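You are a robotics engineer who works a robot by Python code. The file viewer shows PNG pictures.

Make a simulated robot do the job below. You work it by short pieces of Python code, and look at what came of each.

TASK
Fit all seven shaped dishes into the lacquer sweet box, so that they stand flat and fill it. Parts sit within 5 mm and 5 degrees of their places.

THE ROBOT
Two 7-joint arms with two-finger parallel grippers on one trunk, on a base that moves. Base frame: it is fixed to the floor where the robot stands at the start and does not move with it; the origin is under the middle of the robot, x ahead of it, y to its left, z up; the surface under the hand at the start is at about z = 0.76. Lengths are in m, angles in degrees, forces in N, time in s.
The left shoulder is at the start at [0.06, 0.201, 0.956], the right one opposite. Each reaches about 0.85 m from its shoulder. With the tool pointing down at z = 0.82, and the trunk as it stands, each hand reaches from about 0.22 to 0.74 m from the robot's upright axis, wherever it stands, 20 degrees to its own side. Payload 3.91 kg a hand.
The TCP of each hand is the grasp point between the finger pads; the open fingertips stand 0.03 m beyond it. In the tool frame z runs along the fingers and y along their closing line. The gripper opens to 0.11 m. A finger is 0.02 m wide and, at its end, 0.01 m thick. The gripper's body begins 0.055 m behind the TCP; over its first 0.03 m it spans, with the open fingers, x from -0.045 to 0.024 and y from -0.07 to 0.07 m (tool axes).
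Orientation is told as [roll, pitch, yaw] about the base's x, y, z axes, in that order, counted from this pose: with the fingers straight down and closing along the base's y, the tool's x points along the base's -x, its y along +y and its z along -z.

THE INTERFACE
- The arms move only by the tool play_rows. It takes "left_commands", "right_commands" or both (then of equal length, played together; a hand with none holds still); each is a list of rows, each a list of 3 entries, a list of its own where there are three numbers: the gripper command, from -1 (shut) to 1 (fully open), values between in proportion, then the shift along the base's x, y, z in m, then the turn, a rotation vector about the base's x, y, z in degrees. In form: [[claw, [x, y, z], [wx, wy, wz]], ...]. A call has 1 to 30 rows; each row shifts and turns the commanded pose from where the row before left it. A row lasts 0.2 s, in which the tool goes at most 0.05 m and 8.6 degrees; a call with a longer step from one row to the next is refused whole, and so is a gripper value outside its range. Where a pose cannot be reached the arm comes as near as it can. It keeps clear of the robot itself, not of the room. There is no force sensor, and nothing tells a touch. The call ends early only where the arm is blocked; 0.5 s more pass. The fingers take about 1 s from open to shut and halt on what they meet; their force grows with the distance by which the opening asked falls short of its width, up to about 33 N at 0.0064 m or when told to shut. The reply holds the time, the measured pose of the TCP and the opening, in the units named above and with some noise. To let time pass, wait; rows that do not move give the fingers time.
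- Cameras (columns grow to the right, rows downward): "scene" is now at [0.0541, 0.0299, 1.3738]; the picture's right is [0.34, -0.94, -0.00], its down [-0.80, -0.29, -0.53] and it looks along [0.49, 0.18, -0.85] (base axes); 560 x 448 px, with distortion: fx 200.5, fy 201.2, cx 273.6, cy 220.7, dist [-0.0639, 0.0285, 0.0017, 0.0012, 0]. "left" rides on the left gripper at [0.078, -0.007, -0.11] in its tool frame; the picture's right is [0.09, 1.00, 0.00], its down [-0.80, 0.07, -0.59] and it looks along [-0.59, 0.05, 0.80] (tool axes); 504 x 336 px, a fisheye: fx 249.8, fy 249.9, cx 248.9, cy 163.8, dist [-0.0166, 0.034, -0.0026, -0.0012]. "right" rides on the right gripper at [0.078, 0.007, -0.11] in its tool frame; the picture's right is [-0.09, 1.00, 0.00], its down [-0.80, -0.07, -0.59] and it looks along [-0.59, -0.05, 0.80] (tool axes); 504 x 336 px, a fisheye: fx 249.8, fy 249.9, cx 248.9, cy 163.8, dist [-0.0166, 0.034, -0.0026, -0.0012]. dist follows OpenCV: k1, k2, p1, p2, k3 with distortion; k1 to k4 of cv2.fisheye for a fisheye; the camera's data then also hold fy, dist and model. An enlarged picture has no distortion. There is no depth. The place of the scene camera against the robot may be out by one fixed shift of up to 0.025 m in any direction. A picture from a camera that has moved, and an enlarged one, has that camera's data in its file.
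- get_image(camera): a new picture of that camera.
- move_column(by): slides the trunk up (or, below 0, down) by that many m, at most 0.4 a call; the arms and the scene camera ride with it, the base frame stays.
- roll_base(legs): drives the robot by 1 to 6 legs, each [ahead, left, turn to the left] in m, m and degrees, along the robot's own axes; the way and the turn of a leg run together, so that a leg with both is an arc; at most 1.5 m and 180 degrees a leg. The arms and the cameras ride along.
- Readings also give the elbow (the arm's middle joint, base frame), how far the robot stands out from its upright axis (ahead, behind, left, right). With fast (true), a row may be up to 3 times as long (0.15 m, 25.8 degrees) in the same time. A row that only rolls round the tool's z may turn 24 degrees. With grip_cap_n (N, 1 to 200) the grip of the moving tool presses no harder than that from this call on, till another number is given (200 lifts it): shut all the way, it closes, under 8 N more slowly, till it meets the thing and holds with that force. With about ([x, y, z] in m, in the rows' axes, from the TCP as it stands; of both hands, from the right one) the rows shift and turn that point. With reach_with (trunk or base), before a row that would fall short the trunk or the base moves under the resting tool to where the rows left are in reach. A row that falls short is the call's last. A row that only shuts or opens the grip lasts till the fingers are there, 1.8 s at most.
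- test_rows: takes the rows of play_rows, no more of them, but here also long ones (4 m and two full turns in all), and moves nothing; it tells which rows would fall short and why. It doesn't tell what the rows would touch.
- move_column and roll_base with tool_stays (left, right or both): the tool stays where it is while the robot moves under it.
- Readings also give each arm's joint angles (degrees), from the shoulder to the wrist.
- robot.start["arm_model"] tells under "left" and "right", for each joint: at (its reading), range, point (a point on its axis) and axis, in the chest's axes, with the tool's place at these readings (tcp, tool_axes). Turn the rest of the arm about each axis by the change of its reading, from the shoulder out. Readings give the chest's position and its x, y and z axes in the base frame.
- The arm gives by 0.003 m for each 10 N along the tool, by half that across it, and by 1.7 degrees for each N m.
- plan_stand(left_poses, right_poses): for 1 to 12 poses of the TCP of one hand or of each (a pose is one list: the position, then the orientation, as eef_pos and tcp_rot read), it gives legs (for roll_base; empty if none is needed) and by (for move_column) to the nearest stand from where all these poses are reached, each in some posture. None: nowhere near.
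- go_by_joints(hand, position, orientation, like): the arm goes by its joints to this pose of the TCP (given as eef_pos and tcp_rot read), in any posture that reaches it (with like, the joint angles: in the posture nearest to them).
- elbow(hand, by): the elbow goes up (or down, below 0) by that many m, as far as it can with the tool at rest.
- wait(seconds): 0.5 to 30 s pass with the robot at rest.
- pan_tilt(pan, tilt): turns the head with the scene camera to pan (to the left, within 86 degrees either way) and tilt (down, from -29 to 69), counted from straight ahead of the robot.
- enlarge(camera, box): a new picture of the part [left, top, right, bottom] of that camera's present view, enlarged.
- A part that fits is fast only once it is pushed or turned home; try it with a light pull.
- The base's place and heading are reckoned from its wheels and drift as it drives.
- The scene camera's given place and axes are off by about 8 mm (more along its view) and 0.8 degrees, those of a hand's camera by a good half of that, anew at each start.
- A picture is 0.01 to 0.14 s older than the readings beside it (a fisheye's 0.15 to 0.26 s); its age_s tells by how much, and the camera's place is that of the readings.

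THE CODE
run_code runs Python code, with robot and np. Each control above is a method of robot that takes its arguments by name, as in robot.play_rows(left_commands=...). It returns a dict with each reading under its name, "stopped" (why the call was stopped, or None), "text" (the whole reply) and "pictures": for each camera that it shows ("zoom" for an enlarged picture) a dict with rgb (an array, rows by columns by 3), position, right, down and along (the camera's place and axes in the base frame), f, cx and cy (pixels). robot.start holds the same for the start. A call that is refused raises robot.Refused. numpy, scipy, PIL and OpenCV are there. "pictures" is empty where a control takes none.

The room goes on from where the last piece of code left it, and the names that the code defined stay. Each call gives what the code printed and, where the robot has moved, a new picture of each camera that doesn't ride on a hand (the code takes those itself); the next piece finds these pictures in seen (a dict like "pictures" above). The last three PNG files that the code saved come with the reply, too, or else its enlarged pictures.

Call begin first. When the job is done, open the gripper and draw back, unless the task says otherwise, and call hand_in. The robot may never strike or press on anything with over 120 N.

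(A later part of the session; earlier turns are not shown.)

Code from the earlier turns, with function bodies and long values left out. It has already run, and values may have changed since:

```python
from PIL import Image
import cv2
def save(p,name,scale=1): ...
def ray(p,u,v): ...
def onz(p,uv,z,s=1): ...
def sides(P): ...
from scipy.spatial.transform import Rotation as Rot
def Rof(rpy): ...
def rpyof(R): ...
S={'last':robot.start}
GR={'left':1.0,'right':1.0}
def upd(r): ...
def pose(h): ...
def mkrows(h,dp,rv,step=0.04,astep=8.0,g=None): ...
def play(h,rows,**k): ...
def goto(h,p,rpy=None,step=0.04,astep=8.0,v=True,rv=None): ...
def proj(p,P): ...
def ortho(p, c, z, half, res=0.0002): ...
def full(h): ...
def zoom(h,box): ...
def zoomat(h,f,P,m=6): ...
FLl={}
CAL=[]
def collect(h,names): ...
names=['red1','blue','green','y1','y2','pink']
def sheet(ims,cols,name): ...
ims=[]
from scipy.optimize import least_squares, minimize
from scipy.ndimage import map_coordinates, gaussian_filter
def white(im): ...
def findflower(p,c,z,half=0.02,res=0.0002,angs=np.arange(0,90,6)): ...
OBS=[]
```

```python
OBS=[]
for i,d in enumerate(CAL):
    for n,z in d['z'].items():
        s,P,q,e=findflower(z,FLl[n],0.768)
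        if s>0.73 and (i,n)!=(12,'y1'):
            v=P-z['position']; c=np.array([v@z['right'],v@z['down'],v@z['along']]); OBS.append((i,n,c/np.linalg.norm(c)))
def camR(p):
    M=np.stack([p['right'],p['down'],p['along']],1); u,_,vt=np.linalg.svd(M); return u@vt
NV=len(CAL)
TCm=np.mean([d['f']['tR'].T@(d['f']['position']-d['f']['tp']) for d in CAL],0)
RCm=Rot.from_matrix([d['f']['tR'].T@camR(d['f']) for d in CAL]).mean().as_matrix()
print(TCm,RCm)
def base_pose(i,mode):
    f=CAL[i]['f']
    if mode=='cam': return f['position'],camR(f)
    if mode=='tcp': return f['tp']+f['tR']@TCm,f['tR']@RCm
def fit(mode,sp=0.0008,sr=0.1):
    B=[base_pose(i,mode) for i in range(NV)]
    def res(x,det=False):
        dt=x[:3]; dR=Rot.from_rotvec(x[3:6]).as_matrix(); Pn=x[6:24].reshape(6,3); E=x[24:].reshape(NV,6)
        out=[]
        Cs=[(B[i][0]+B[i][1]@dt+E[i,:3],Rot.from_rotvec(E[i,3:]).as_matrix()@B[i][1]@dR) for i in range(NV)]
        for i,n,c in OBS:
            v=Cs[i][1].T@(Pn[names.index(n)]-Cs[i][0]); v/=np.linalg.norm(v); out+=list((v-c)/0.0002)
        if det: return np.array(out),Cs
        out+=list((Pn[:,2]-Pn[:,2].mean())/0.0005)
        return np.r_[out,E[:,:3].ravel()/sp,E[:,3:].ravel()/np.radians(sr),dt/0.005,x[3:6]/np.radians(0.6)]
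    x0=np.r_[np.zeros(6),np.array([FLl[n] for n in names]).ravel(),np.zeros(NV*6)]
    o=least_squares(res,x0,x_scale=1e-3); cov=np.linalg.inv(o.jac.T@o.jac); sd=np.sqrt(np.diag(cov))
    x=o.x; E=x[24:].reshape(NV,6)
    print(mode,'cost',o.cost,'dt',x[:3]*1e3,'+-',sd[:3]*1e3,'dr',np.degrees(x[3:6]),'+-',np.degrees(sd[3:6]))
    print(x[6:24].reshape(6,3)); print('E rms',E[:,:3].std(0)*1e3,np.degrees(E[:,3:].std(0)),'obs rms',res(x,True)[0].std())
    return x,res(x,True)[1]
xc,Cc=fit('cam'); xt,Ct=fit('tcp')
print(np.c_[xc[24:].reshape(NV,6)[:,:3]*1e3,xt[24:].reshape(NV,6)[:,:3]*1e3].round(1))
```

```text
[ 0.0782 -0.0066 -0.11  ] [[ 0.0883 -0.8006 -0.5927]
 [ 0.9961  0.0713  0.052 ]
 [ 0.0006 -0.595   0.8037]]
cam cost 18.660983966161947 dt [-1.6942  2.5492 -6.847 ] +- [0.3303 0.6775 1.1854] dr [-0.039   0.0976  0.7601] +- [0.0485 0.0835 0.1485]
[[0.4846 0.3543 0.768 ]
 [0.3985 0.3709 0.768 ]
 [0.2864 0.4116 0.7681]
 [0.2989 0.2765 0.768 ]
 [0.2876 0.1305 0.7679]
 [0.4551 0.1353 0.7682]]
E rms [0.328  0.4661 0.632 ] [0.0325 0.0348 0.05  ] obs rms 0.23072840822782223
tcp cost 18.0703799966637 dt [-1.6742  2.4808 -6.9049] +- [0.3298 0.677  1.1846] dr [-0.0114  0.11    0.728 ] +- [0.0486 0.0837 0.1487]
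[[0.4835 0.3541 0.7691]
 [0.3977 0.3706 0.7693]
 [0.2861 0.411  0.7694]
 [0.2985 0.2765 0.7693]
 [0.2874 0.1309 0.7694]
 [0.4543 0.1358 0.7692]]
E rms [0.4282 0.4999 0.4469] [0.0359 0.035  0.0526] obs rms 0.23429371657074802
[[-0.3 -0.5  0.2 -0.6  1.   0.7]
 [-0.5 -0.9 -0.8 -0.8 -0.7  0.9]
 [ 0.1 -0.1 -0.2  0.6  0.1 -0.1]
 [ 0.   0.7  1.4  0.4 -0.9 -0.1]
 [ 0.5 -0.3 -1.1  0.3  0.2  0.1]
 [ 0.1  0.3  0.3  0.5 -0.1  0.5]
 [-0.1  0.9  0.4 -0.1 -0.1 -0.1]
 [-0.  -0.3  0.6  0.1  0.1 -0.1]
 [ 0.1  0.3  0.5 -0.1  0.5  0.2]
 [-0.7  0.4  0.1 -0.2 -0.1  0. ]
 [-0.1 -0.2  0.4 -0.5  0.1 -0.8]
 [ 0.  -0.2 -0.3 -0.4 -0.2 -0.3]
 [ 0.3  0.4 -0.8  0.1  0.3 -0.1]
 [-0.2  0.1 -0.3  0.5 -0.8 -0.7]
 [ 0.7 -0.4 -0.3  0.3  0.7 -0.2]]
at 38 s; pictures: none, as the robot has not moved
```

```python
goto('left',[0.40,0.25,1.02],[0,0,0],rv=None)
def grip(h,g,n=1,**k):
    GR[h]=g
    r=play(h,[[g,[0,0,0],[0,0,0]]]*n,**k); return r[h+'_width']
upd(robot.wait(seconds=0.5))
FT={}
FT['oL']=zoom('left',[130,95,200,165]); FT['oR']=zoom('left',[305,105,375,175]); print(S['last']['left_width'])
print(grip('left',-0.6)); upd(robot.wait(seconds=0.6)); print(S['last']['left_width'])
FT['c']=zoom('left',[205,95,295,185])
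sheet([FT[k]['rgb'] for k in ('oL','oR','c')],3,'sheet.png')
save(full('left'),'l.png',2)
```

```text
left [0.4018, 0.2506, 1.0197] [0.4, 0.0, 0.2] 0.1101 [-0.6, 6.6, 8.1, 95.7, -21.5, 81.6, 12.8] t 41.5
0.1101
0.0221
0.0221
at 44 s; pictures: scene, sheet.png, l.png
```

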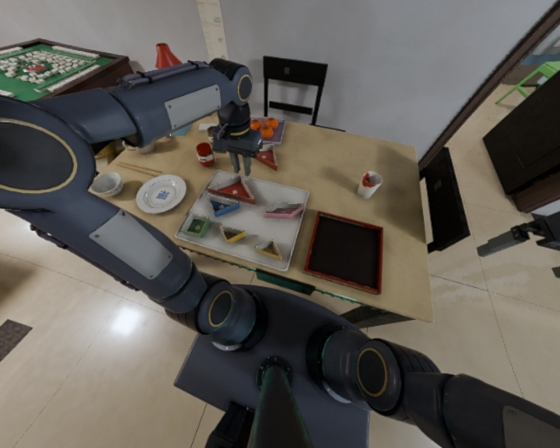

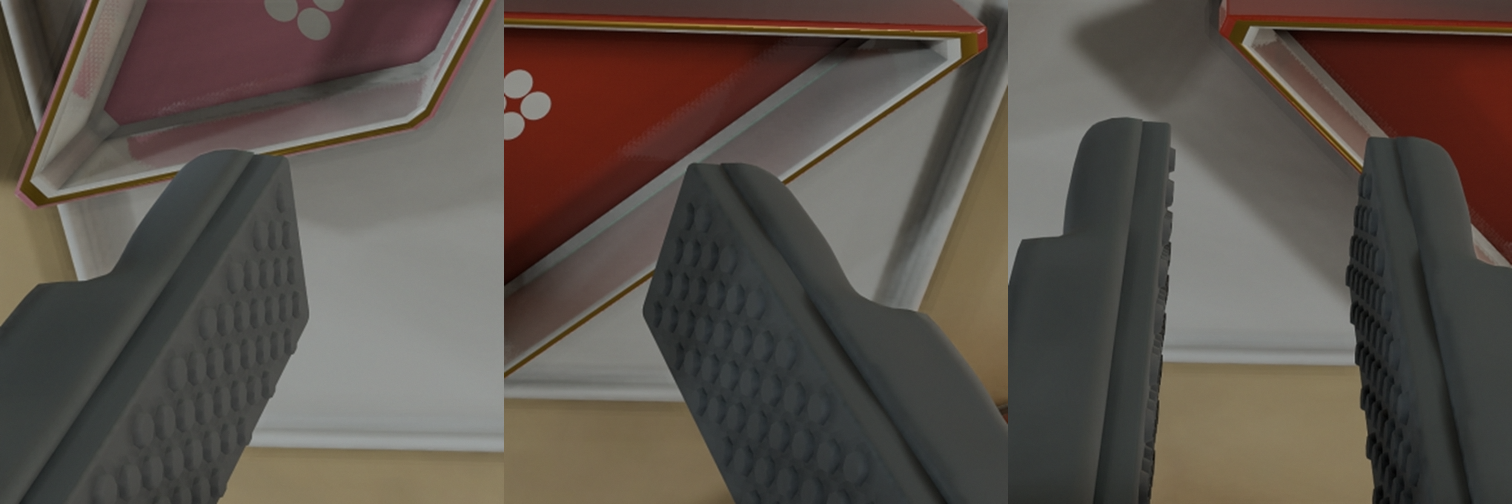

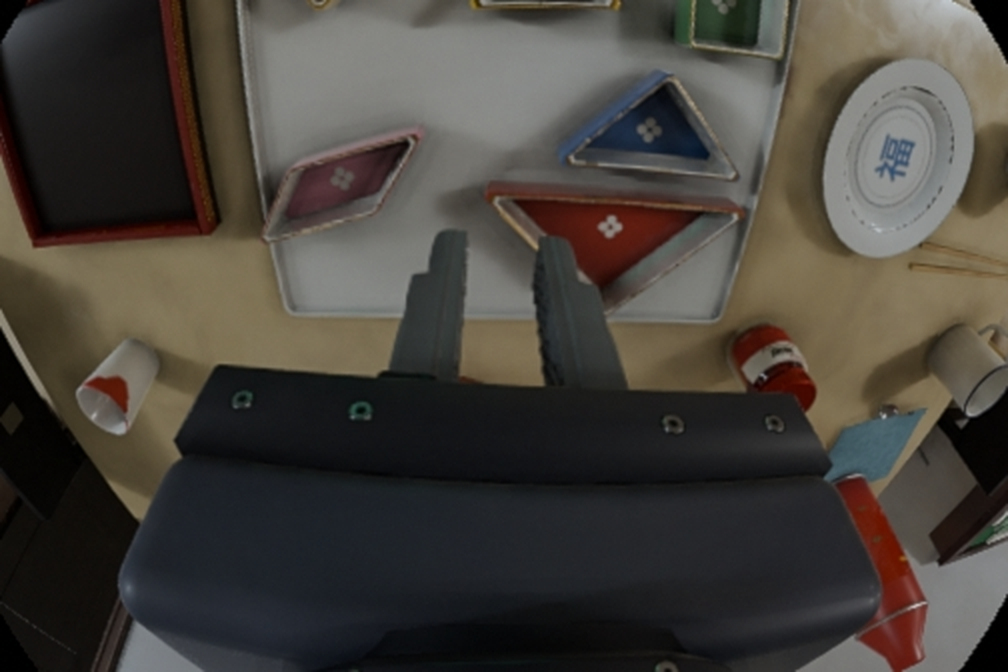

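```python
dt=(xc[:3]+xt[:3])/2
dRc=Rot.from_rotvec(xc[3:6]).as_matrix(); dRt=Rot.from_rotvec(xt[3:6]).as_matrix()
TC=TCm+RCm@dt; RC=RCm@dRt
print(TC,RC)
def tray(p,u,v):
    c=np.array([(u-p['cx'])/p['f'],(v-p['cy'])/p['f'],1]); return RC@c/np.linalg.norm(c)
def tri(os,ds):
    A=sum(np.eye(3)-np.outer(d,d) for d in ds); b=sum((np.eye(3)-np.outer(d,d))@o for o,d in zip(os,ds))
    P=np.linalg.solve(A,b); return P,[np.linalg.norm((np.eye(3)-np.outer(d,d))@(P-o))*1e3 for o,d in zip(os,ds)]
ey=np.array([0,1.,0])
print('L',tri([TC+ey*0.05505,TC+ey*0.01105],[tray(FT['oL'],287,157),tray(FT['c'],163,123)]))
print('R',tri([TC-ey*0.05505,TC-ey*0.01105],[tray(FT['oR'],184,165),tray(FT['c'],359,138)]))
for k,u,v in [('oL',309,315),('oR',139,315),('oL',287,157),('oR',184,165)]:
    d=tray(FT[k],u,v); y=-0.0560 if k=='oL' else 0.0560
    print(k,TC+d*(y-TC[1])/d[1])
```

```text
[ 0.0801 -0.0084 -0.117 ] [[ 0.0793 -0.8015 -0.5927]
 [ 0.9968  0.0587  0.054 ]
 [-0.0085 -0.5951  0.8036]]
L (array([ 0.0099, -0.0004,  0.0295]), [np.float64(0.082275917673847), np.float64(0.082275917673849)])
R (array([0.0097, 0.0009, 0.0296]), [np.float64(0.03485827957530789), np.float64(0.03485827957528592)])
oL [-0.0105 -0.056   0.0317]
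oR [-0.0093  0.056   0.0288]
oL [ 0.0089 -0.056   0.0314]
oR [0.0097 0.056  0.0296]
at 44 s; pictures: none, as the robot has not moved
```

```python
TC[1]-=0.00025
dtc=RCm.T@(TC-TCm)
def corr(p):
    if p.get('hand')!='left' or p.get('corr'): return p
    Rg=camR(p); p1=p['position']+Rg@dtc; R1=Rg@dRc
    p2=p['tp']+p['tR']@TC; R2=p['tR']@RC
    Rm=Rot.from_matrix([R1,R2]).mean().as_matrix()
    q=dict(p); q.update(position=(p1+p2)/2,right=Rm[:,0],down=Rm[:,1],along=Rm[:,2],corr=True); return q
def withpose(p,C):
    q=dict(p); q.update(position=C[0],right=C[1][:,0],down=C[1][:,1],along=C[1][:,2],corr=True); return q
FLW={n:((xc[6:24]+xt[6:24])/2).reshape(6,3)[i] for i,n in enumerate(names)}
CM=[((a[0]+b[0])/2,Rot.from_matrix([a[1],b[1]]).mean().as_matrix()) for a,b in zip(Cc,Ct)]
ims=[]
for i in [0,3,7,8,12,14]:
    ims.append(ortho(withpose(CAL[i]['z']['green'],CM[i]),FLW['green'],0.803,0.05,0.0002))
sheet(ims,3,'sheet.png')
print([CM[i][0] for i in [0,3,7,8,12,14]])
```

```text
[array([0.365 , 0.3121, 1.169 ]), array([0.3486, 0.3209, 1.1115]), array([0.3989, 0.3212, 1.1287]), array([0.3696, 0.2521, 1.1551]), array([0.3813, 0.327 , 1.1538]), array([0.3756, 0.3047, 1.123 ])]
at 44 s; pictures: sheet.png
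```

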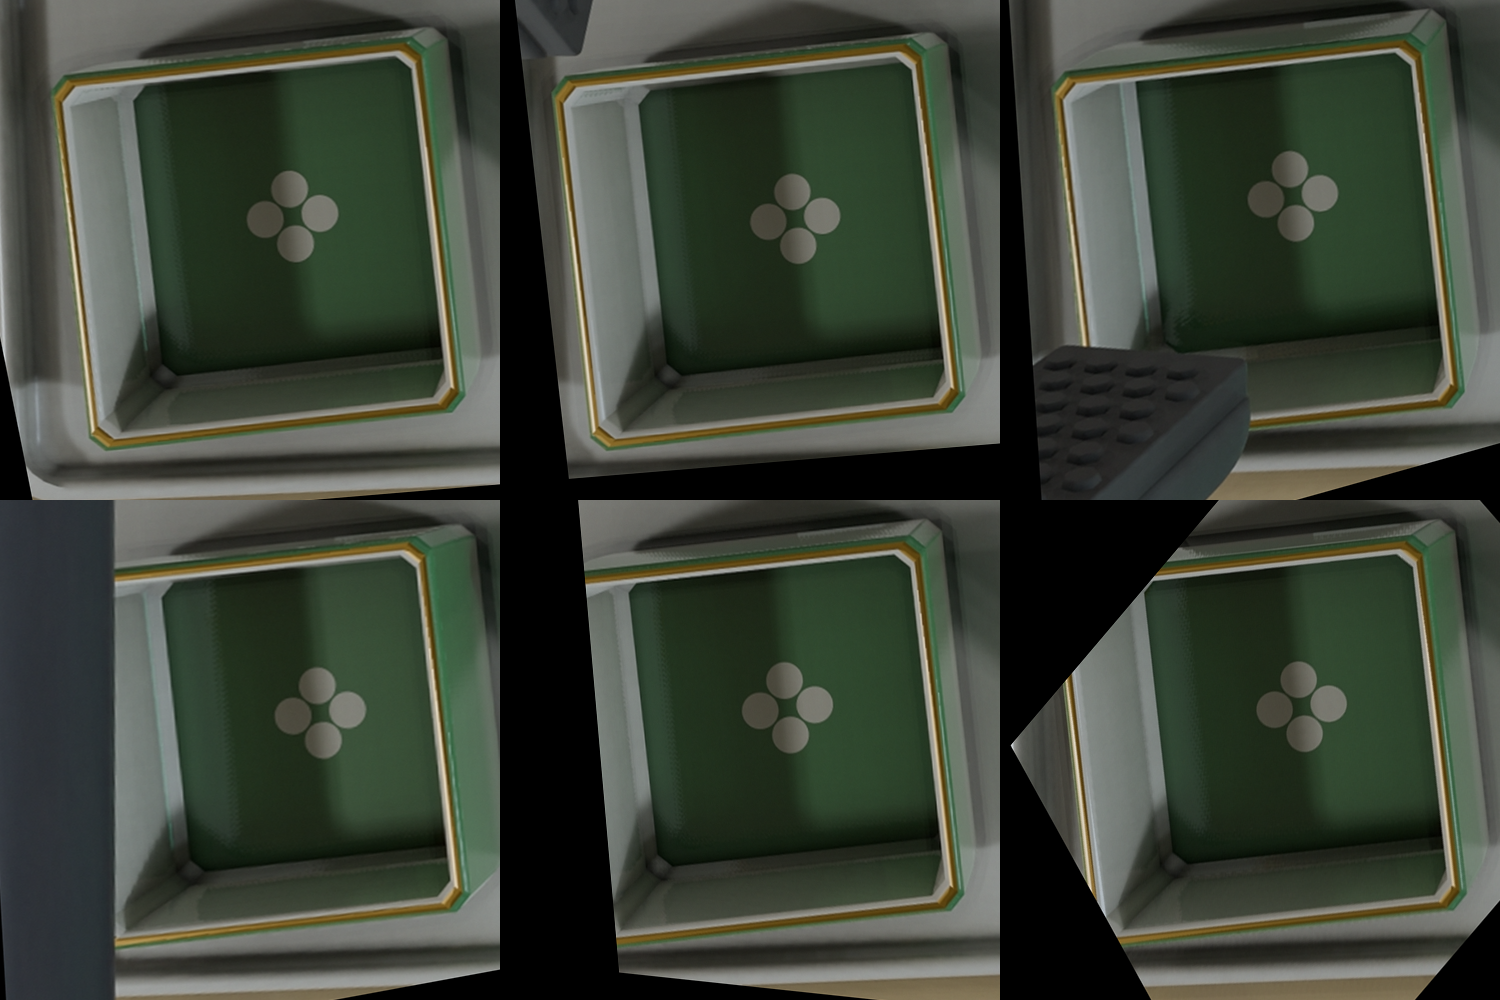

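```python
def shape(kind,Sd):
    a=Sd/4
    P={'L':[(0,-2),(2,0),(0,2)],'M':[(0,-2**.5),(2**.5,0),(0,2**.5)],'S':[(0,-1),(1,0),(0,1)],
       'Q':[(-.5*2**.5,-.5*2**.5),(.5*2**.5,-.5*2**.5),(.5*2**.5,.5*2**.5),(-.5*2**.5,.5*2**.5)],
       'P':[(0,0),(0,-2),(1,-3),(1,-1)]}[kind]
    P=np.array(P,float)*a; return P-P.mean(0)
def inset(P,d):
    n=len(P); E=np.roll(P,-1,0)-P; E/=np.linalg.norm(E,axis=1,keepdims=True); N=np.c_[-E[:,1],E[:,0]]
    d=np.broadcast_to(d,(n,)); c=(N*P).sum(1)+d
    return np.array([np.linalg.solve(np.array([N[i-1],N[i]]),[c[i-1],c[i]]) for i in range(n)])
KIND=dict(red1='L',red2='L',blue='M',y1='S',y2='S',green='Q',pink='P')
def rz(a): a=np.radians(a); return np.array([[np.cos(a),-np.sin(a),0],[np.sin(a),np.cos(a),0],[0,0,1]])
def poly3(P2,c,R): return np.c_[P2,np.zeros(len(P2))]@R.T+c
DP={'red1':[*FLW['red1'][:2],3.0],'blue':[*FLW['blue'][:2],183.0],'green':[*FLW['green'][:2],7.0],'y1':[*FLW['y1'][:2],187.0],'y2':[*FLW['y2'][:2],0.0],'pink':[*FLW['pink'][:2],16.85]}
def camto(cam,rpy,**k):
    R=Rof(rpy); r=goto('left',np.array(cam)-R@TC,rpy,**k); upd(robot.wait(seconds=0.6)); return r
def shot(n,f,z=0.796,m=8):
    x,y,a=DP[n]; return corr(zoomat('left',corr(f),poly3(shape(KIND[n],0.215),[x,y,z],rz(a)),m))
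grip('left',1)
V={n:[] for n in KIND}
for cam,rpy,ns in [([0.29,0.35,1.06],[0,18,0],['green','y1']),([0.29,0.20,1.06],[0,18,0],['y1','y2']),([0.44,0.14,1.06],[0,18,0],['pink']),([0.44,0.36,1.08],[0,14,0],['red1','blue']),([0.31,0.36,1.03],[0,-5,0],['red1','blue']),([0.31,0.14,1.03],[0,-5,0],['pink'])]:
    camto(cam,rpy); f=full('left')
    for n in ns: V[n].append(shot(n,f))
ims=[v['rgb'] for n in V for v in V[n]]
sheet(ims,4,'sheet.png')
```

```text
left [0.3281, 0.3595, 0.9231] [0.2, 17.9, 0.0] 0.11 [13.2, 9.7, -2.8, 104.1, -23.5, 79.9, -5.7] t 46.8
left [0.3304, 0.2085, 0.9255] [0.4, 18.1, 0.2] 0.11 [-2.5, 13.2, 7.0, 110.5, -17.9, 78.9, 19.9] t 48.6
left [0.4807, 0.1489, 0.9229] [0.2, 18.3, 0.2] 0.11 [-6.5, 39.0, 9.6, 75.9, -19.6, 89.5, 22.9] t 50.6
left [0.4894, 0.3678, 0.9468] [0.0, 13.9, 0.3] 0.11 [12.9, 31.7, 3.7, 67.7, -23.5, 91.7, -5.4] t 52.9
left [0.3998, 0.3673, 0.9209] [0.3, -5.2, -0.3] 0.11 [19.7, 8.1, 3.2, 104.5, -21.6, 58.1, -7.8] t 54.7
left [0.4015, 0.1511, 0.9214] [-0.1, -5.1, -0.1] 0.11 [-2.5, 15.5, 18.1, 111.3, -29.7, 59.5, 35.5] t 57.6
at 58 s; pictures: scene
```

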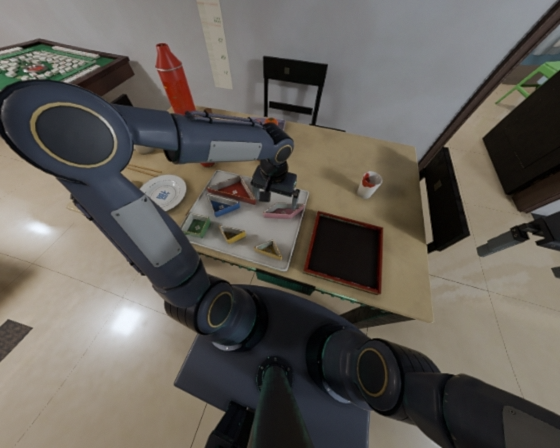

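```python
print([m.shape for m in ims])
sheet([cv2.resize(m,(378,378),interpolation=cv2.INTER_AREA) for m in ims],4,'sheet2.png')
```

```text
[(504, 504, 3), (504, 504, 3), (504, 504, 3), (504, 504, 3), (504, 504, 3), (504, 504, 3), (504, 504, 3), (504, 504, 3), (504, 504, 3), (504, 504, 3)]
at 58 s; pictures: sheet2.png
```

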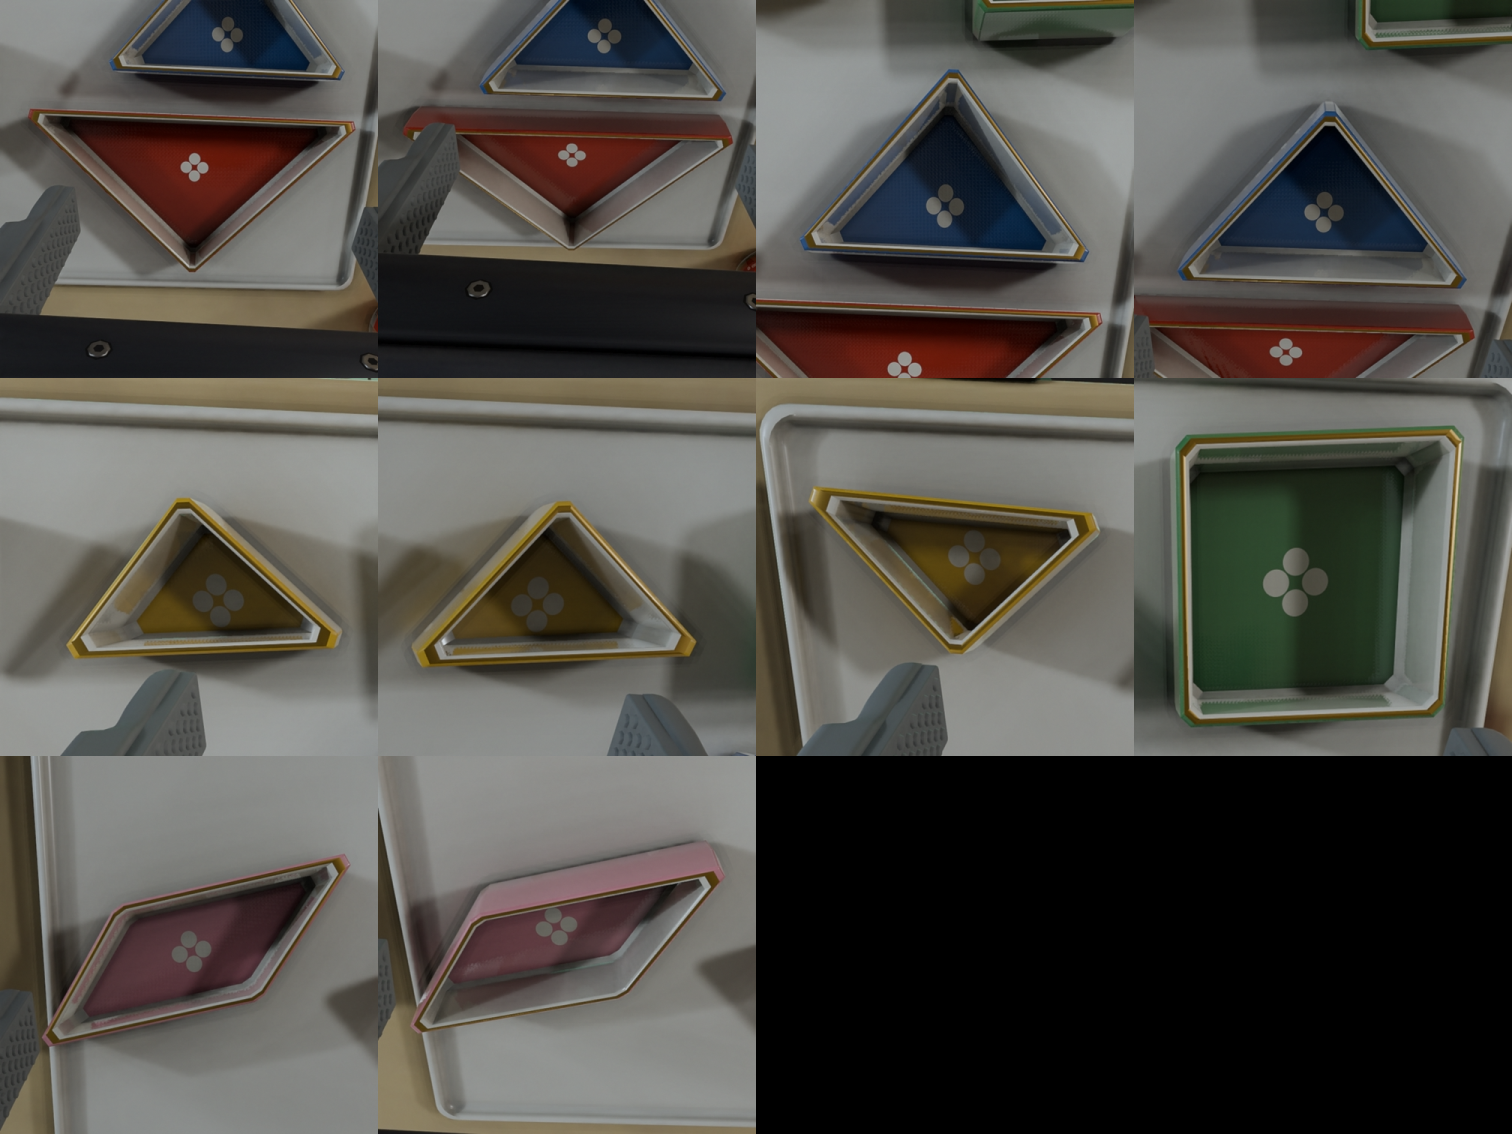

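```python
def samp(p,P):
    uv=proj(p,P.reshape(-1,3)); H,W=p['rgb'].shape[:2]
    ok=(uv[:,0]>1)&(uv[:,0]<W-2)&(uv[:,1]>1)&(uv[:,1]<H-2)
    out=np.stack([map_coordinates(p['rgb'][...,k].astype(float),[uv[:,1],uv[:,0]],order=1,mode='nearest') for k in range(3)],-1)
    return out.reshape(P.shape[:-1]+(3,)),ok.reshape(P.shape[:-1])
def edgepts(p,Pw,rng=0.003,sp=0.003,trim=0.006):
    # returns list of (edge index, ray dir)
    n=len(Pw); nz=np.cross(Pw[1]-Pw[0],Pw[2]-Pw[1]); nz/=np.linalg.norm(nz); out=[]
    ds=0.0001; s=np.arange(-rng-0.001,rng+0.001+1e-9,ds)
    for e in range(n):
        A,B=Pw[e],Pw[(e+1)%n]; L=np.linalg.norm(B-A); t=(B-A)/L; N=np.cross(nz,t)
        for u in np.arange(trim,L-trim,sp):
            Q=A+t*(u+np.array([-.0006,0,.0006]))[:,None,None]+s[None,:,None]*N
            c,ok=samp(p,Q)
            if not ok.all(): continue
            c=c.mean(0)+3; w=c.min(1)/c.max(1)
            gold=np.clip((np.minimum(c[:,0],c[:,1]*1.45)-c[:,2])/c.max(1),0,1)*(c[:,0]>c[:,1]*1.05)
            k=6; idx=np.arange(10,len(s)-10)
            sc=(w[idx+k]-w[idx-k])*(gold[idx-k]>0.3)*(w[idx+k]>0.65)
            j=idx[sc.argmax()]
            if sc.max()<0.25: continue
            lo=max(j-9,0); g=np.clip(np.diff(c[lo:j+10,2]),0,None)**2
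            if g.sum()<=0: continue
            off=(g*(s[lo:lo+len(g)]+ds/2)).sum()/g.sum()
            X=A+t*u+off*N; d=X-p['position']; out.append((e,d/np.linalg.norm(d)))
    return out
def eres(o,obs,Pw):
    n=len(Pw); e=np.array([a for a,b in obs]); D=np.array([b for a,b in obs])
    A=Pw[e]; B=Pw[(e+1)%n]; m=np.cross(B-A,D); m/=np.linalg.norm(m,axis=1,keepdims=True)
    return ((A-o)*m).sum(1)
SD=0.212; DW=0.002; ZT=0.796
for it,rng in enumerate([0.004,0.002,0.0012]):
    if it==0: sh={(n,i):np.zeros(2) for n in V for i in range(len(V[n]))}
    keys=list(sh)
    def W(n,i,Sd,dw,z,s): x,y,a=DP[n]; return poly3(inset(shape(KIND[n],Sd),dw),[x+s[0],y+s[1],z],rz(a))
    EO={(n,i):edgepts(V[n][i],W(n,i,SD,DW,ZT,sh[(n,i)]),rng) for n,i in keys}
    def res(x):
        out=[]
        for j,(n,i) in enumerate(keys):
            s=x[3+2*j:5+2*j]; out+=list(eres(V[n][i]['position'],EO[(n,i)],W(n,i,*x[:3],s))/0.0002)
        return np.r_[out,x[3:]/0.0007*3]
    o=least_squares(res,np.r_[SD,DW,ZT,np.array([sh[k] for k in keys]).ravel()],loss='soft_l1',x_scale=1e-3)
    SD,DW,ZT=o.x[:3]
    for j,k in enumerate(keys): sh[k]=o.x[3+2*j:5+2*j]
    print(SD,DW,ZT,np.median(abs(o.fun))*0.2,[len(EO[k]) for k in keys])
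for k in keys:
    r=eres(V[k[0]][k[1]]['position'],EO[k],W(*k,SD,DW,ZT,sh[k]))*1e3; e=np.array([a for a,b in EO[k]])
    print(k,(sh[k]*1e3).round(2),[round(float(np.median(r[e==j])),2) for j in sorted(set(e))])
```

```text
0.22252869215689136 0.0031838838030031438 0.7977830647778366 0.26840511913452103 [152, 102, 103, 103, 66, 66, 67, 80, 100, 100]
0.22259122499189465 0.0031894293038613893 0.7977896227360488 0.2669847920415032 [154, 108, 103, 104, 65, 65, 66, 84, 101, 100]
0.22252544151079906 0.003173732339554957 0.7977498800126955 0.26417530155361735 [153, 106, 103, 103, 65, 65, 65, 84, 100, 99]
('red1', 0) [-0.33  0.22] [-0.08, -0.05, -0.06]
('red1', 1) [-0.21 -0.12] [-0.05, -0.07, -0.39]
('blue', 0) [-0.28 -0.37] [-0.02, -0.02, -0.05]
('blue', 1) [-0.35 -0.7 ] [0.03, 0.07, 0.07]
('y1', 0) [ 0.12 -1.08] [0.01, 0.03, 0.03]
('y1', 1) [0.18 0.03] [0.04, 0.04, 0.06]
('y2', 0) [-0.01  0.31] [0.07, 0.09, 0.12]
('green', 0) [ 0.08 -0.94] [0.07, -0.14, 0.04, -0.14]
('pink', 0) [-1.2  -0.35] [-0.25, 0.34, -0.26, 0.32]
('pink', 1) [-0.37 -0.71] [-0.21, 0.3, -0.24, 0.33]
at 58 s; pictures: none, as the robot has not moved
```

```python
for n,i in keys:
    x,y,a=DP[n]; P0=shape(KIND[n],SD); m=len(P0)
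    o=least_squares(lambda q: eres(V[n][i]['position'],EO[(n,i)],poly3(inset(P0,q[:m]),[x,y,ZT],rz(a+q[m]*1e3)))/0.0002,np.r_[[DW]*m,0],loss='soft_l1',x_scale=1e-3)
    Pq=inset(P0,o.x[:m]); print(n,i,(o.x*1e3).round(2),(sides(Pq)*1e3).round(2))
BX=[]
for cam,rpy in [([0.36,-0.10,1.13],[0,14,0]),([0.30,-0.10,1.10],[0,0,0])]:
    camto(cam,rpy); f=full('left'); fc=corr(f)
    d={'all':corr(zoomat('left',fc,[[0.25,0.03,0.78],[0.51,0.03,0.78],[0.51,-0.24,0.78],[0.25,-0.24,0.78]],3))}
    for k,c in enumerate([[0.267,0.005,0.78],[0.497,0.012,0.78],[0.503,-0.215,0.78],[0.275,-0.222,0.78]]):
        d[k]=corr(zoomat('left',fc,[c],25))
    BX.append(d)
save(BX[0]['all'],'b0.png',1.6); save(BX[1]['all'],'b1.png',1.6)
sheet([cv2.resize(d[k]['rgb'],(378,378),interpolation=cv2.INTER_AREA) for d in BX for k in range(4)],4,'sheet2.png')
```

```text
red1 0 [ 3.41  3.58  2.96 -0.68] [146.18 146.18 206.73]
red1 1 [ 3.13  3.78  2.77 -0.72] [146.53 146.53 207.22]
blue 0 [ 3.06  2.91  3.53 -0.66] [100.31 100.31 141.86]
blue 1 [ 3.14  2.55  3.5  -0.7 ] [100.62 100.62 142.3 ]
y1 0 [ 3.81  2.5   3.14 -0.69] [67.92 67.92 96.05]
y1 1 [ 3.12  3.41  2.94 -0.72] [67.98 67.98 96.13]
y2 0 [ 3.18  3.    3.04 -0.73] [68.2  68.2  96.45]
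green 0 [ 2.2   3.34  4.09  3.29 -0.61] [72.05 72.38 72.05 72.38]
pink 0 [ 1.91  2.33  4.42  4.13 -0.66] [102.13  69.72 102.13  69.72]
pink 1 [ 2.59  2.47  3.71  4.03 -0.68] [102.06  69.77 102.06  69.77]
left [0.4083, -0.0917, 0.9953] [0.1, 14.1, 0.6] 0.11 [-29.9, 47.5, 22.9, 65.3, -18.4, 94.8, 55.0] t 60.1
left [0.3804, -0.0923, 0.9833] [0.3, -0.1, -0.3] 0.11 [-33.4, 39.0, 23.2, 81.6, -26.7, 80.3, 62.5] t 61.5
at 62 s; pictures: scene, b0.png, b1.png, sheet2.png
```

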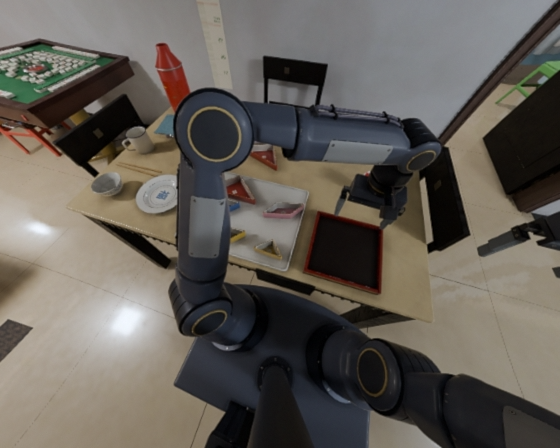

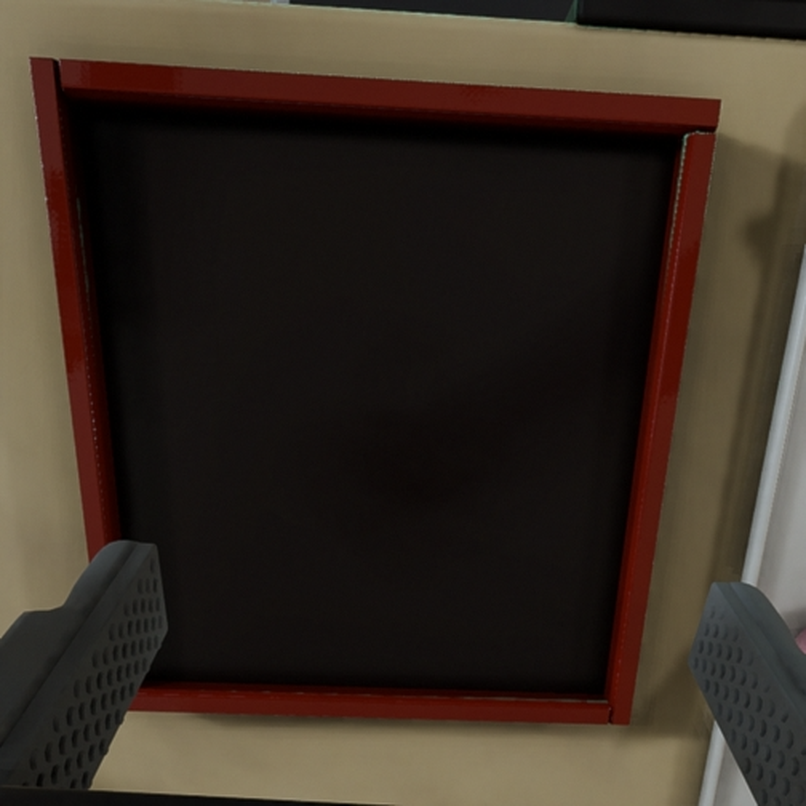

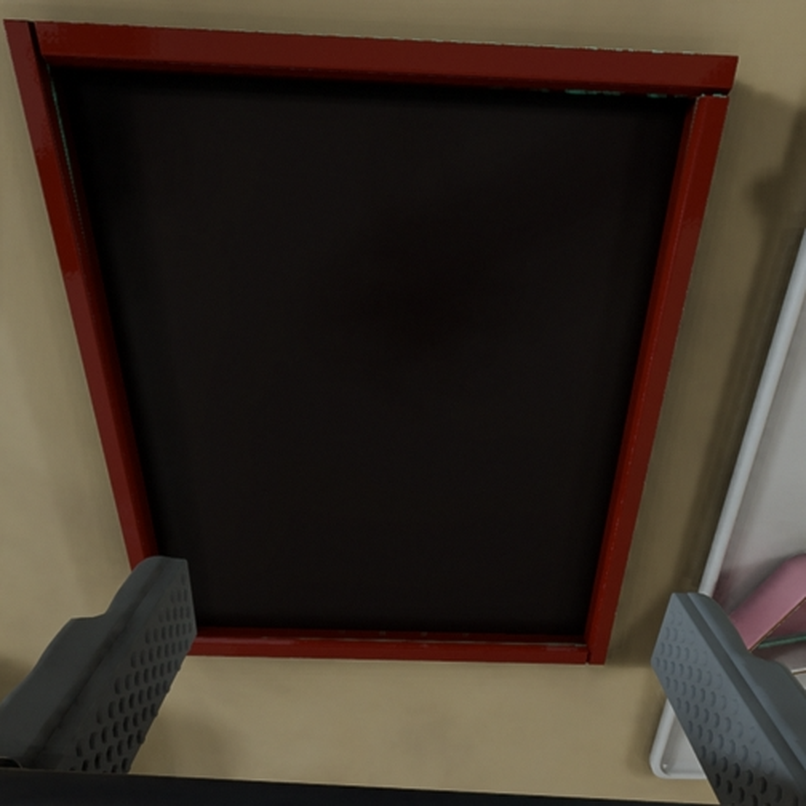

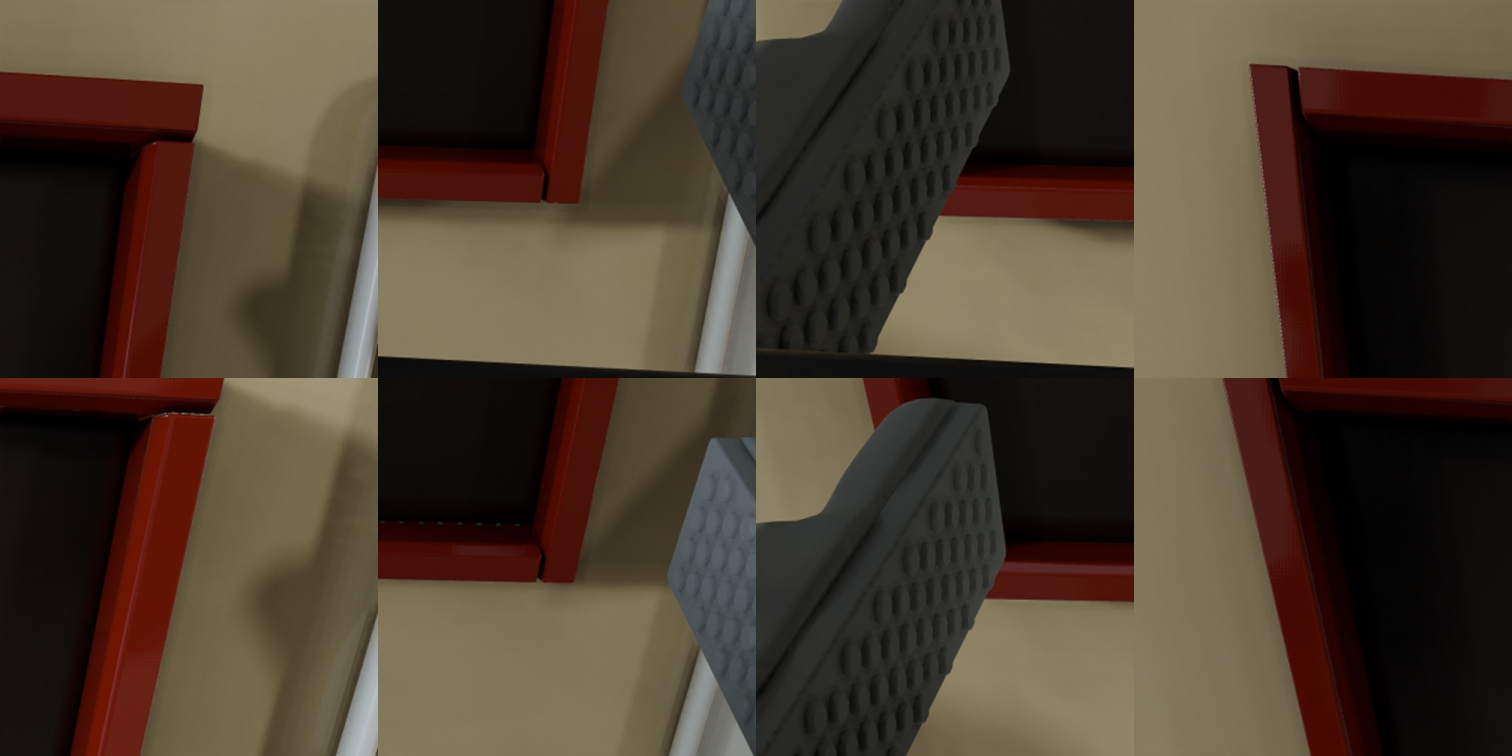

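```python
for cam,rpy in [([0.385,0.07,1.06],[0,0,-90]),([0.385,-0.08,1.08],[0,0,0]),([0.22,-0.10,1.06],[0,-5,0])]:
    if rpy==[0,0,0]: rpy=[0,0,-60]; cam=[0.33,-0.03,1.12]
    camto(cam,rpy); f=full('left'); fc=corr(f)
    d={'all':corr(zoomat('left',fc,[[0.25,0.03,0.78],[0.51,0.03,0.78],[0.51,-0.24,0.78],[0.25,-0.24,0.78]],3))}
    for k,c in enumerate([[0.267,0.005,0.78],[0.497,0.012,0.78],[0.503,-0.215,0.78],[0.275,-0.222,0.78]]):
        try: d[k]=corr(zoomat('left',fc,[c],25))
        except robot.Refused as e: print(e); d[k]=d['all']
    BX.append(d)
sheet([ortho(d['all'],[0.385,-0.105],0.78,0.14,0.00056) for d in BX],3,'sheet.png')
sheet([cv2.resize(d[k]['rgb'],(378,378),interpolation=cv2.INTER_AREA) for d in BX[2:] for k in range(4)],4,'sheet2.png')
```

```text
left [0.3946, -0.0091, 0.9429] [-0.2, -0.3, -90.1] 0.11 [-9.3, 36.5, 41.2, 95.5, -37.4, 75.9, -26.5] t 64.9
left [0.3779, -0.0949, 1.002] [-0.1, 0.5, -59.8] 0.11 [-27.9, 41.0, 34.9, 79.0, -32.2, 86.2, 7.4] t 66.7
-15 is not a number from 0 to 336
left [0.3097, -0.0924, 0.9512] [0.1, -5.3, 0.4] 0.11 [-40.0, 33.1, 22.3, 99.0, -28.7, 68.6, 75.0] t 69.3
at 70 s; pictures: scene, sheet.png, sheet2.png
```

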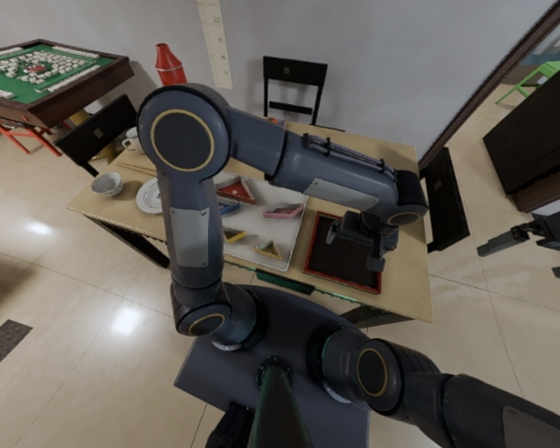

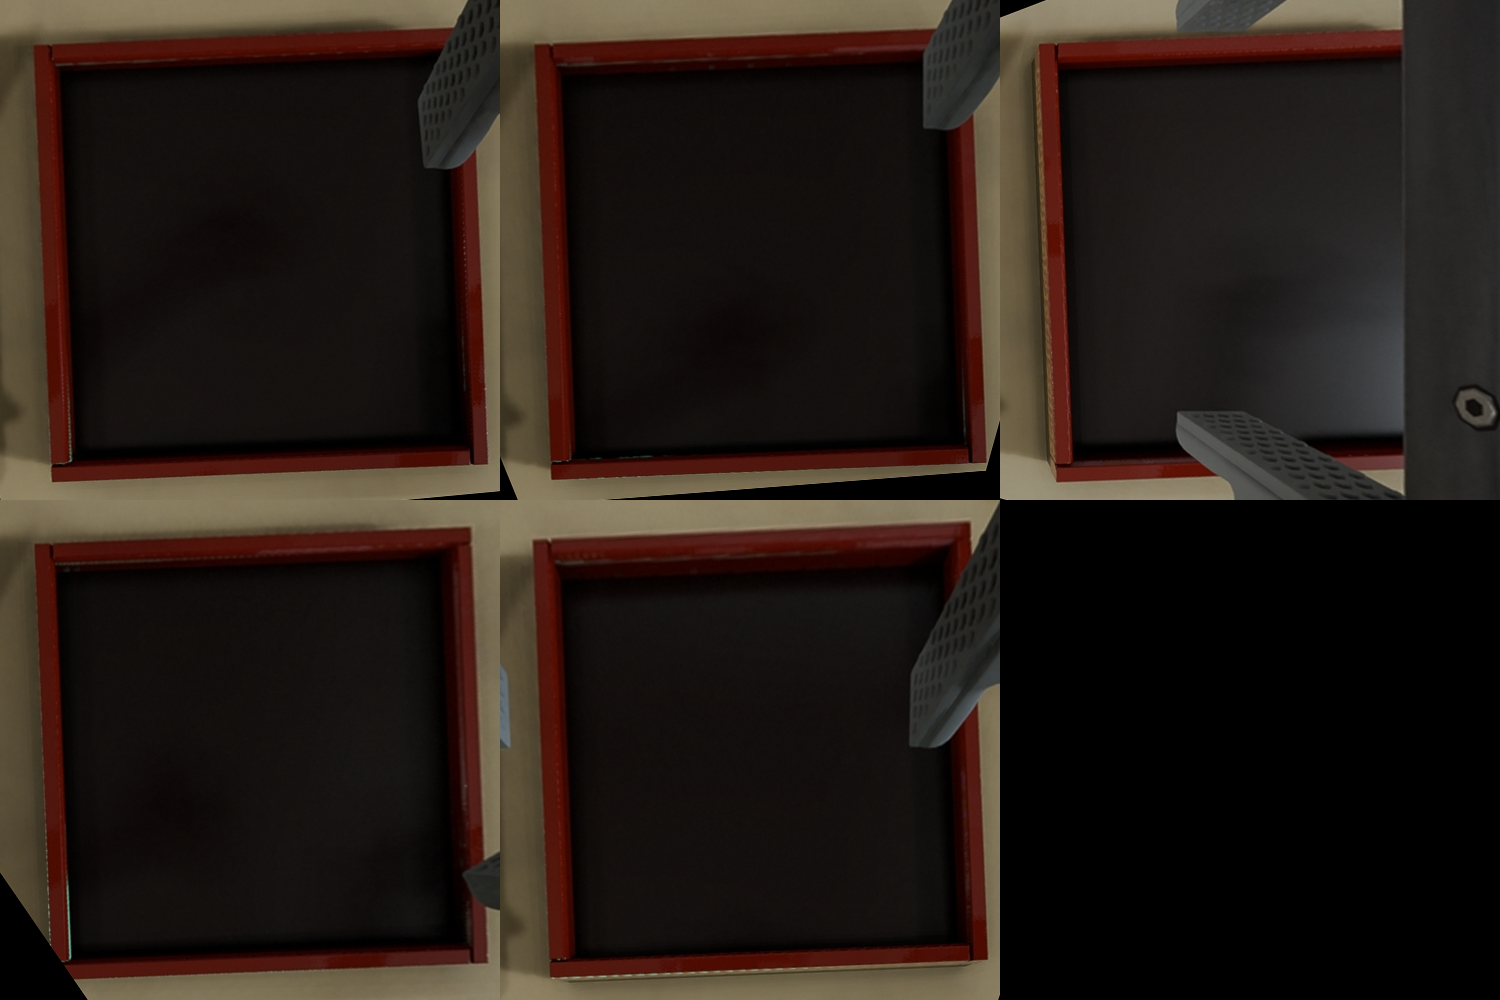

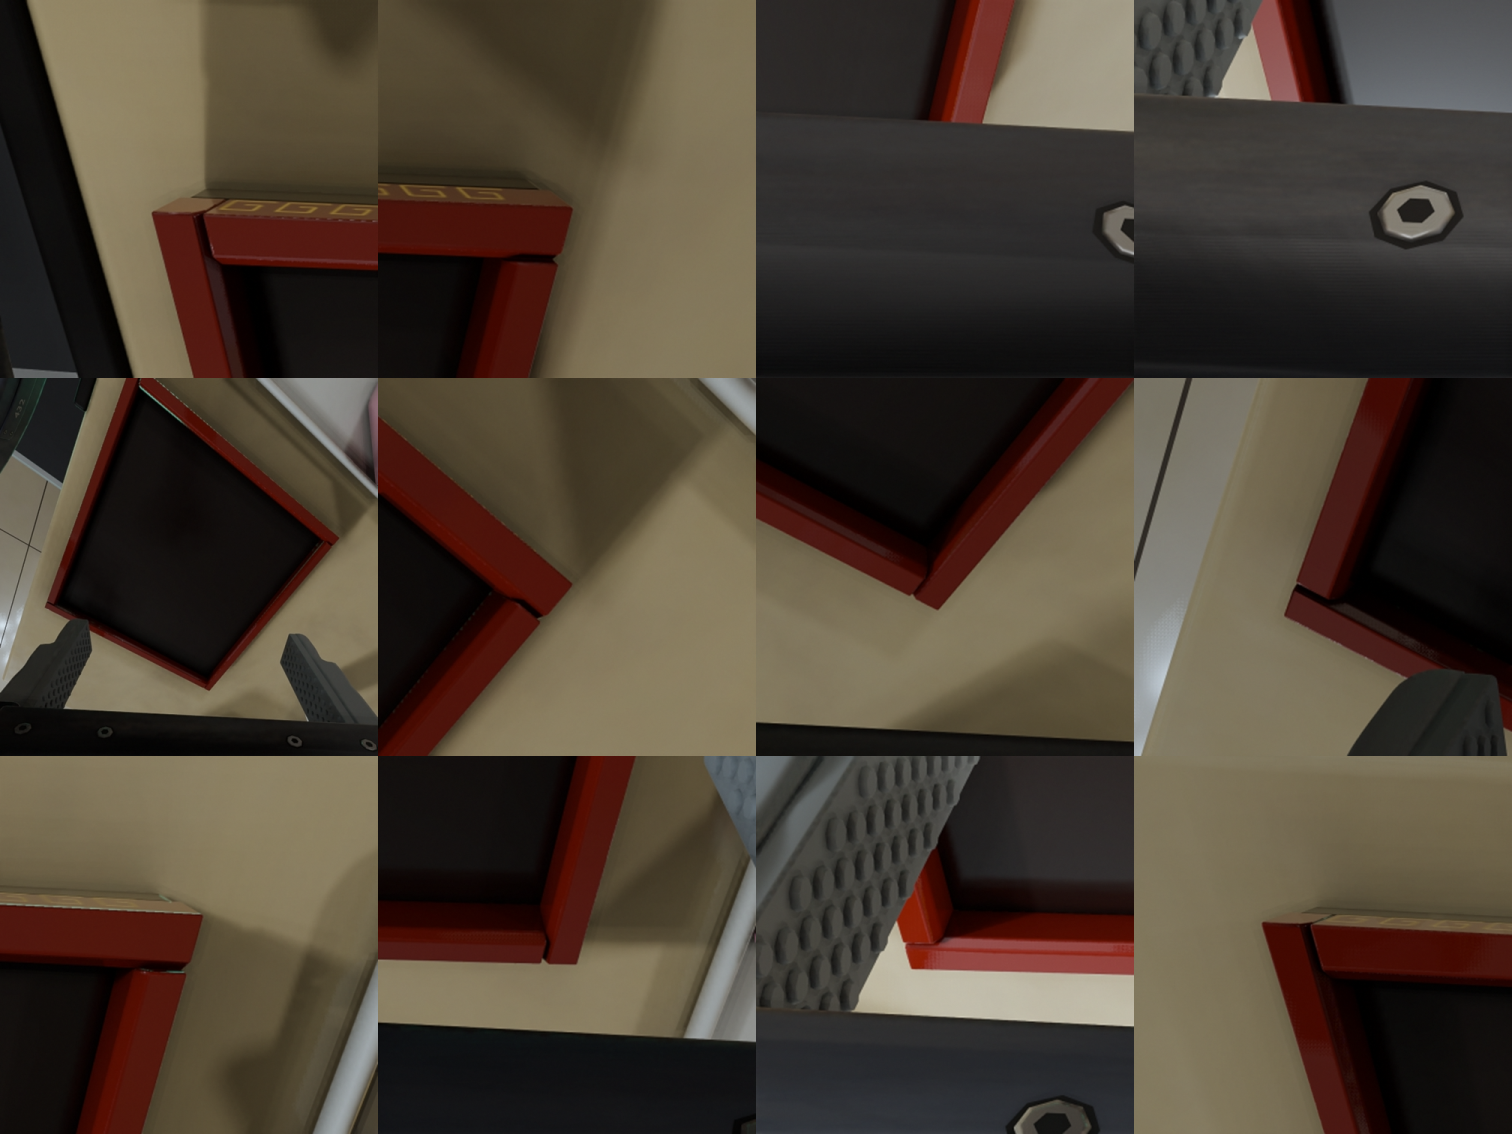

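```python
def boxpoly(b,d=0,z=None):
    h=b[3]/2-d; return poly3(np.array([[-h,-h],[h,-h],[h,h],[-h,h]]),[b[0],b[1],b[4] if z is None else z],rz(b[2]))
def boxedge(p,Pw,rng=0.003,sp=0.004):
    out=[]; ds=0.0001; s=np.arange(-rng-0.001,rng+0.001+1e-9,ds)
    for e in range(4):
        A,B=Pw[e],Pw[(e+1)%4]; L=np.linalg.norm(B-A); t=(B-A)/L; N=np.cross([0,0,1],t)
        if (p['position']-A)@N<0.003: continue  # outer face visible: skip
        for u in np.arange(0.014,L-0.014,sp):
            Q=A+t*(u+np.array([-.0006,0,.0006]))[:,None,None]+s[None,:,None]*N
            c,ok=samp(p,Q)
            if not ok.all(): continue
            c=c.mean(0)+3; w=c[:,1]/c[:,0]; k=8; idx=np.arange(10,len(s)-10)
            sc=(w[idx-k]-w[idx+k])*(w[idx+k]<0.55)*(w[idx-k]<0.95)*(c[idx-k,2]/c[idx-k,0]<0.85)
            if sc.max()<0.3: continue
            j=idx[sc.argmax()]; lo=max(j-10,0); g=np.clip(-np.diff(c[lo:j+11,1]),0,None)**2
            if g.sum()<=0: continue
            off=(g*(s[lo:lo+len(g)]+ds/2)).sum()/g.sum()
            d=A+t*u+off*N-p['position']; out.append((e,d/np.linalg.norm(d)))
    return out
BOX=np.array([0.3825,-0.111,2.3,0.243,0.782])
shb=np.zeros((len(BX),3))
for rng in [0.004,0.002]:
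    EB=[sum([boxedge(p,boxpoly(BOX)+shb[i],rng) for p in d.values()],[]) for i,d in enumerate(BX)]
    def res(x):
        b=x[:5]*[1,1,1e3,1,1]; s=x[5:].reshape(-1,3)
        return np.r_[np.concatenate([eres(BX[i]['all']['position'],EB[i],boxpoly(b)+s[i])/0.0002 for i in range(len(BX))]),x[5:]/0.0005*3]
    o=least_squares(res,np.r_[BOX/[1,1,1e3,1,1],shb.ravel()],loss='soft_l1',x_scale=1e-3)
    BOX=o.x[:5]*[1,1,1e3,1,1]; shb=o.x[5:].reshape(-1,3); print(BOX,np.median(abs(o.fun))*.2,[len(e) for e in EB]); print(shb*1e3)
# wall profiles
import matplotlib
```

```text
[ 0.3822 -0.1106  2.2982  0.2405  0.7856] 0.08865736993951545 [271, 257, 68, 460, 154]
[[-0.1314 -0.3759  0.7493]
 [-0.3109 -0.1088 -1.052 ]
 [ 0.4394  0.0063  0.4253]
 [ 0.0723  0.4697 -0.2685]
 [ 0.0283  0.0914 -0.0117]]
[ 0.3822 -0.1106  2.2954  0.2405  0.7855] 0.08597444178507635 [273, 263, 70, 457, 154]
[[-0.1356 -0.371   0.7487]
 [-0.319  -0.1043 -1.0357]
 [ 0.4254  0.0062  0.4426]
 [ 0.0621  0.4596 -0.271 ]
 [ 0.0406  0.0876 -0.0122]]
Traceback (most recent call last):
  File "code18", line 31, in <module>
    import matplotlib
ModuleNotFoundError: No module named 'matplotlib'
at 70 s; pictures: none, as the robot has not moved
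```

```python
def strip(p,A,B,s0,s1,res=0.00005,L=0.012):
    t=(B-A)/np.linalg.norm(B-A); N=np.cross([0,0,1],t)
    s=np.arange(s0,s1,res); u=np.arange(0,L,res*2)
    c,ok=samp(p,A+t*u[:,None,None]+s[None,:,None]*N); return c,(p['position']-A)@N,p['position'][2]-A[2]
rows=[]
for i,k,e,u in [(0,0,3,0.02),(0,1,1,0.21),(0,1,2,0.025),(4,1,1,0.21),(4,2,1,0.02),(2,1,2,0.02),(2,0,2,0.21),(4,0,3,0.02)]:
    Pw=boxpoly(BOX)+shb[i]; A,B=Pw[e],Pw[(e+1)%4]; A2=A+(B-A)/np.linalg.norm(B-A)*u
    c,dn,dz=strip(BX[i][k],A2,B,-0.02,0.04); print(i,k,e,round(dn,4),round(dz,4))
    c=(np.clip(c/150,0,1)**0.6*255).astype(np.uint8)
    for m in range(0,1200,20): c[:6 if m%100 else 16,m]=255
    rows.append(c)
Image.fromarray(np.vstack(rows)).save('sheet.png')
```

```text
0 0 3 0.0983 0.3423
0 1 1 0.1423 0.3423
0 1 2 0.1085 0.3423
4 1 1 0.2824 0.2745
4 2 1 0.2824 0.2745
2 1 2 -0.0606 0.2739
2 0 2 -0.0606 0.2739
4 0 3 -0.0419 0.2745
at 70 s; pictures: sheet.png
```

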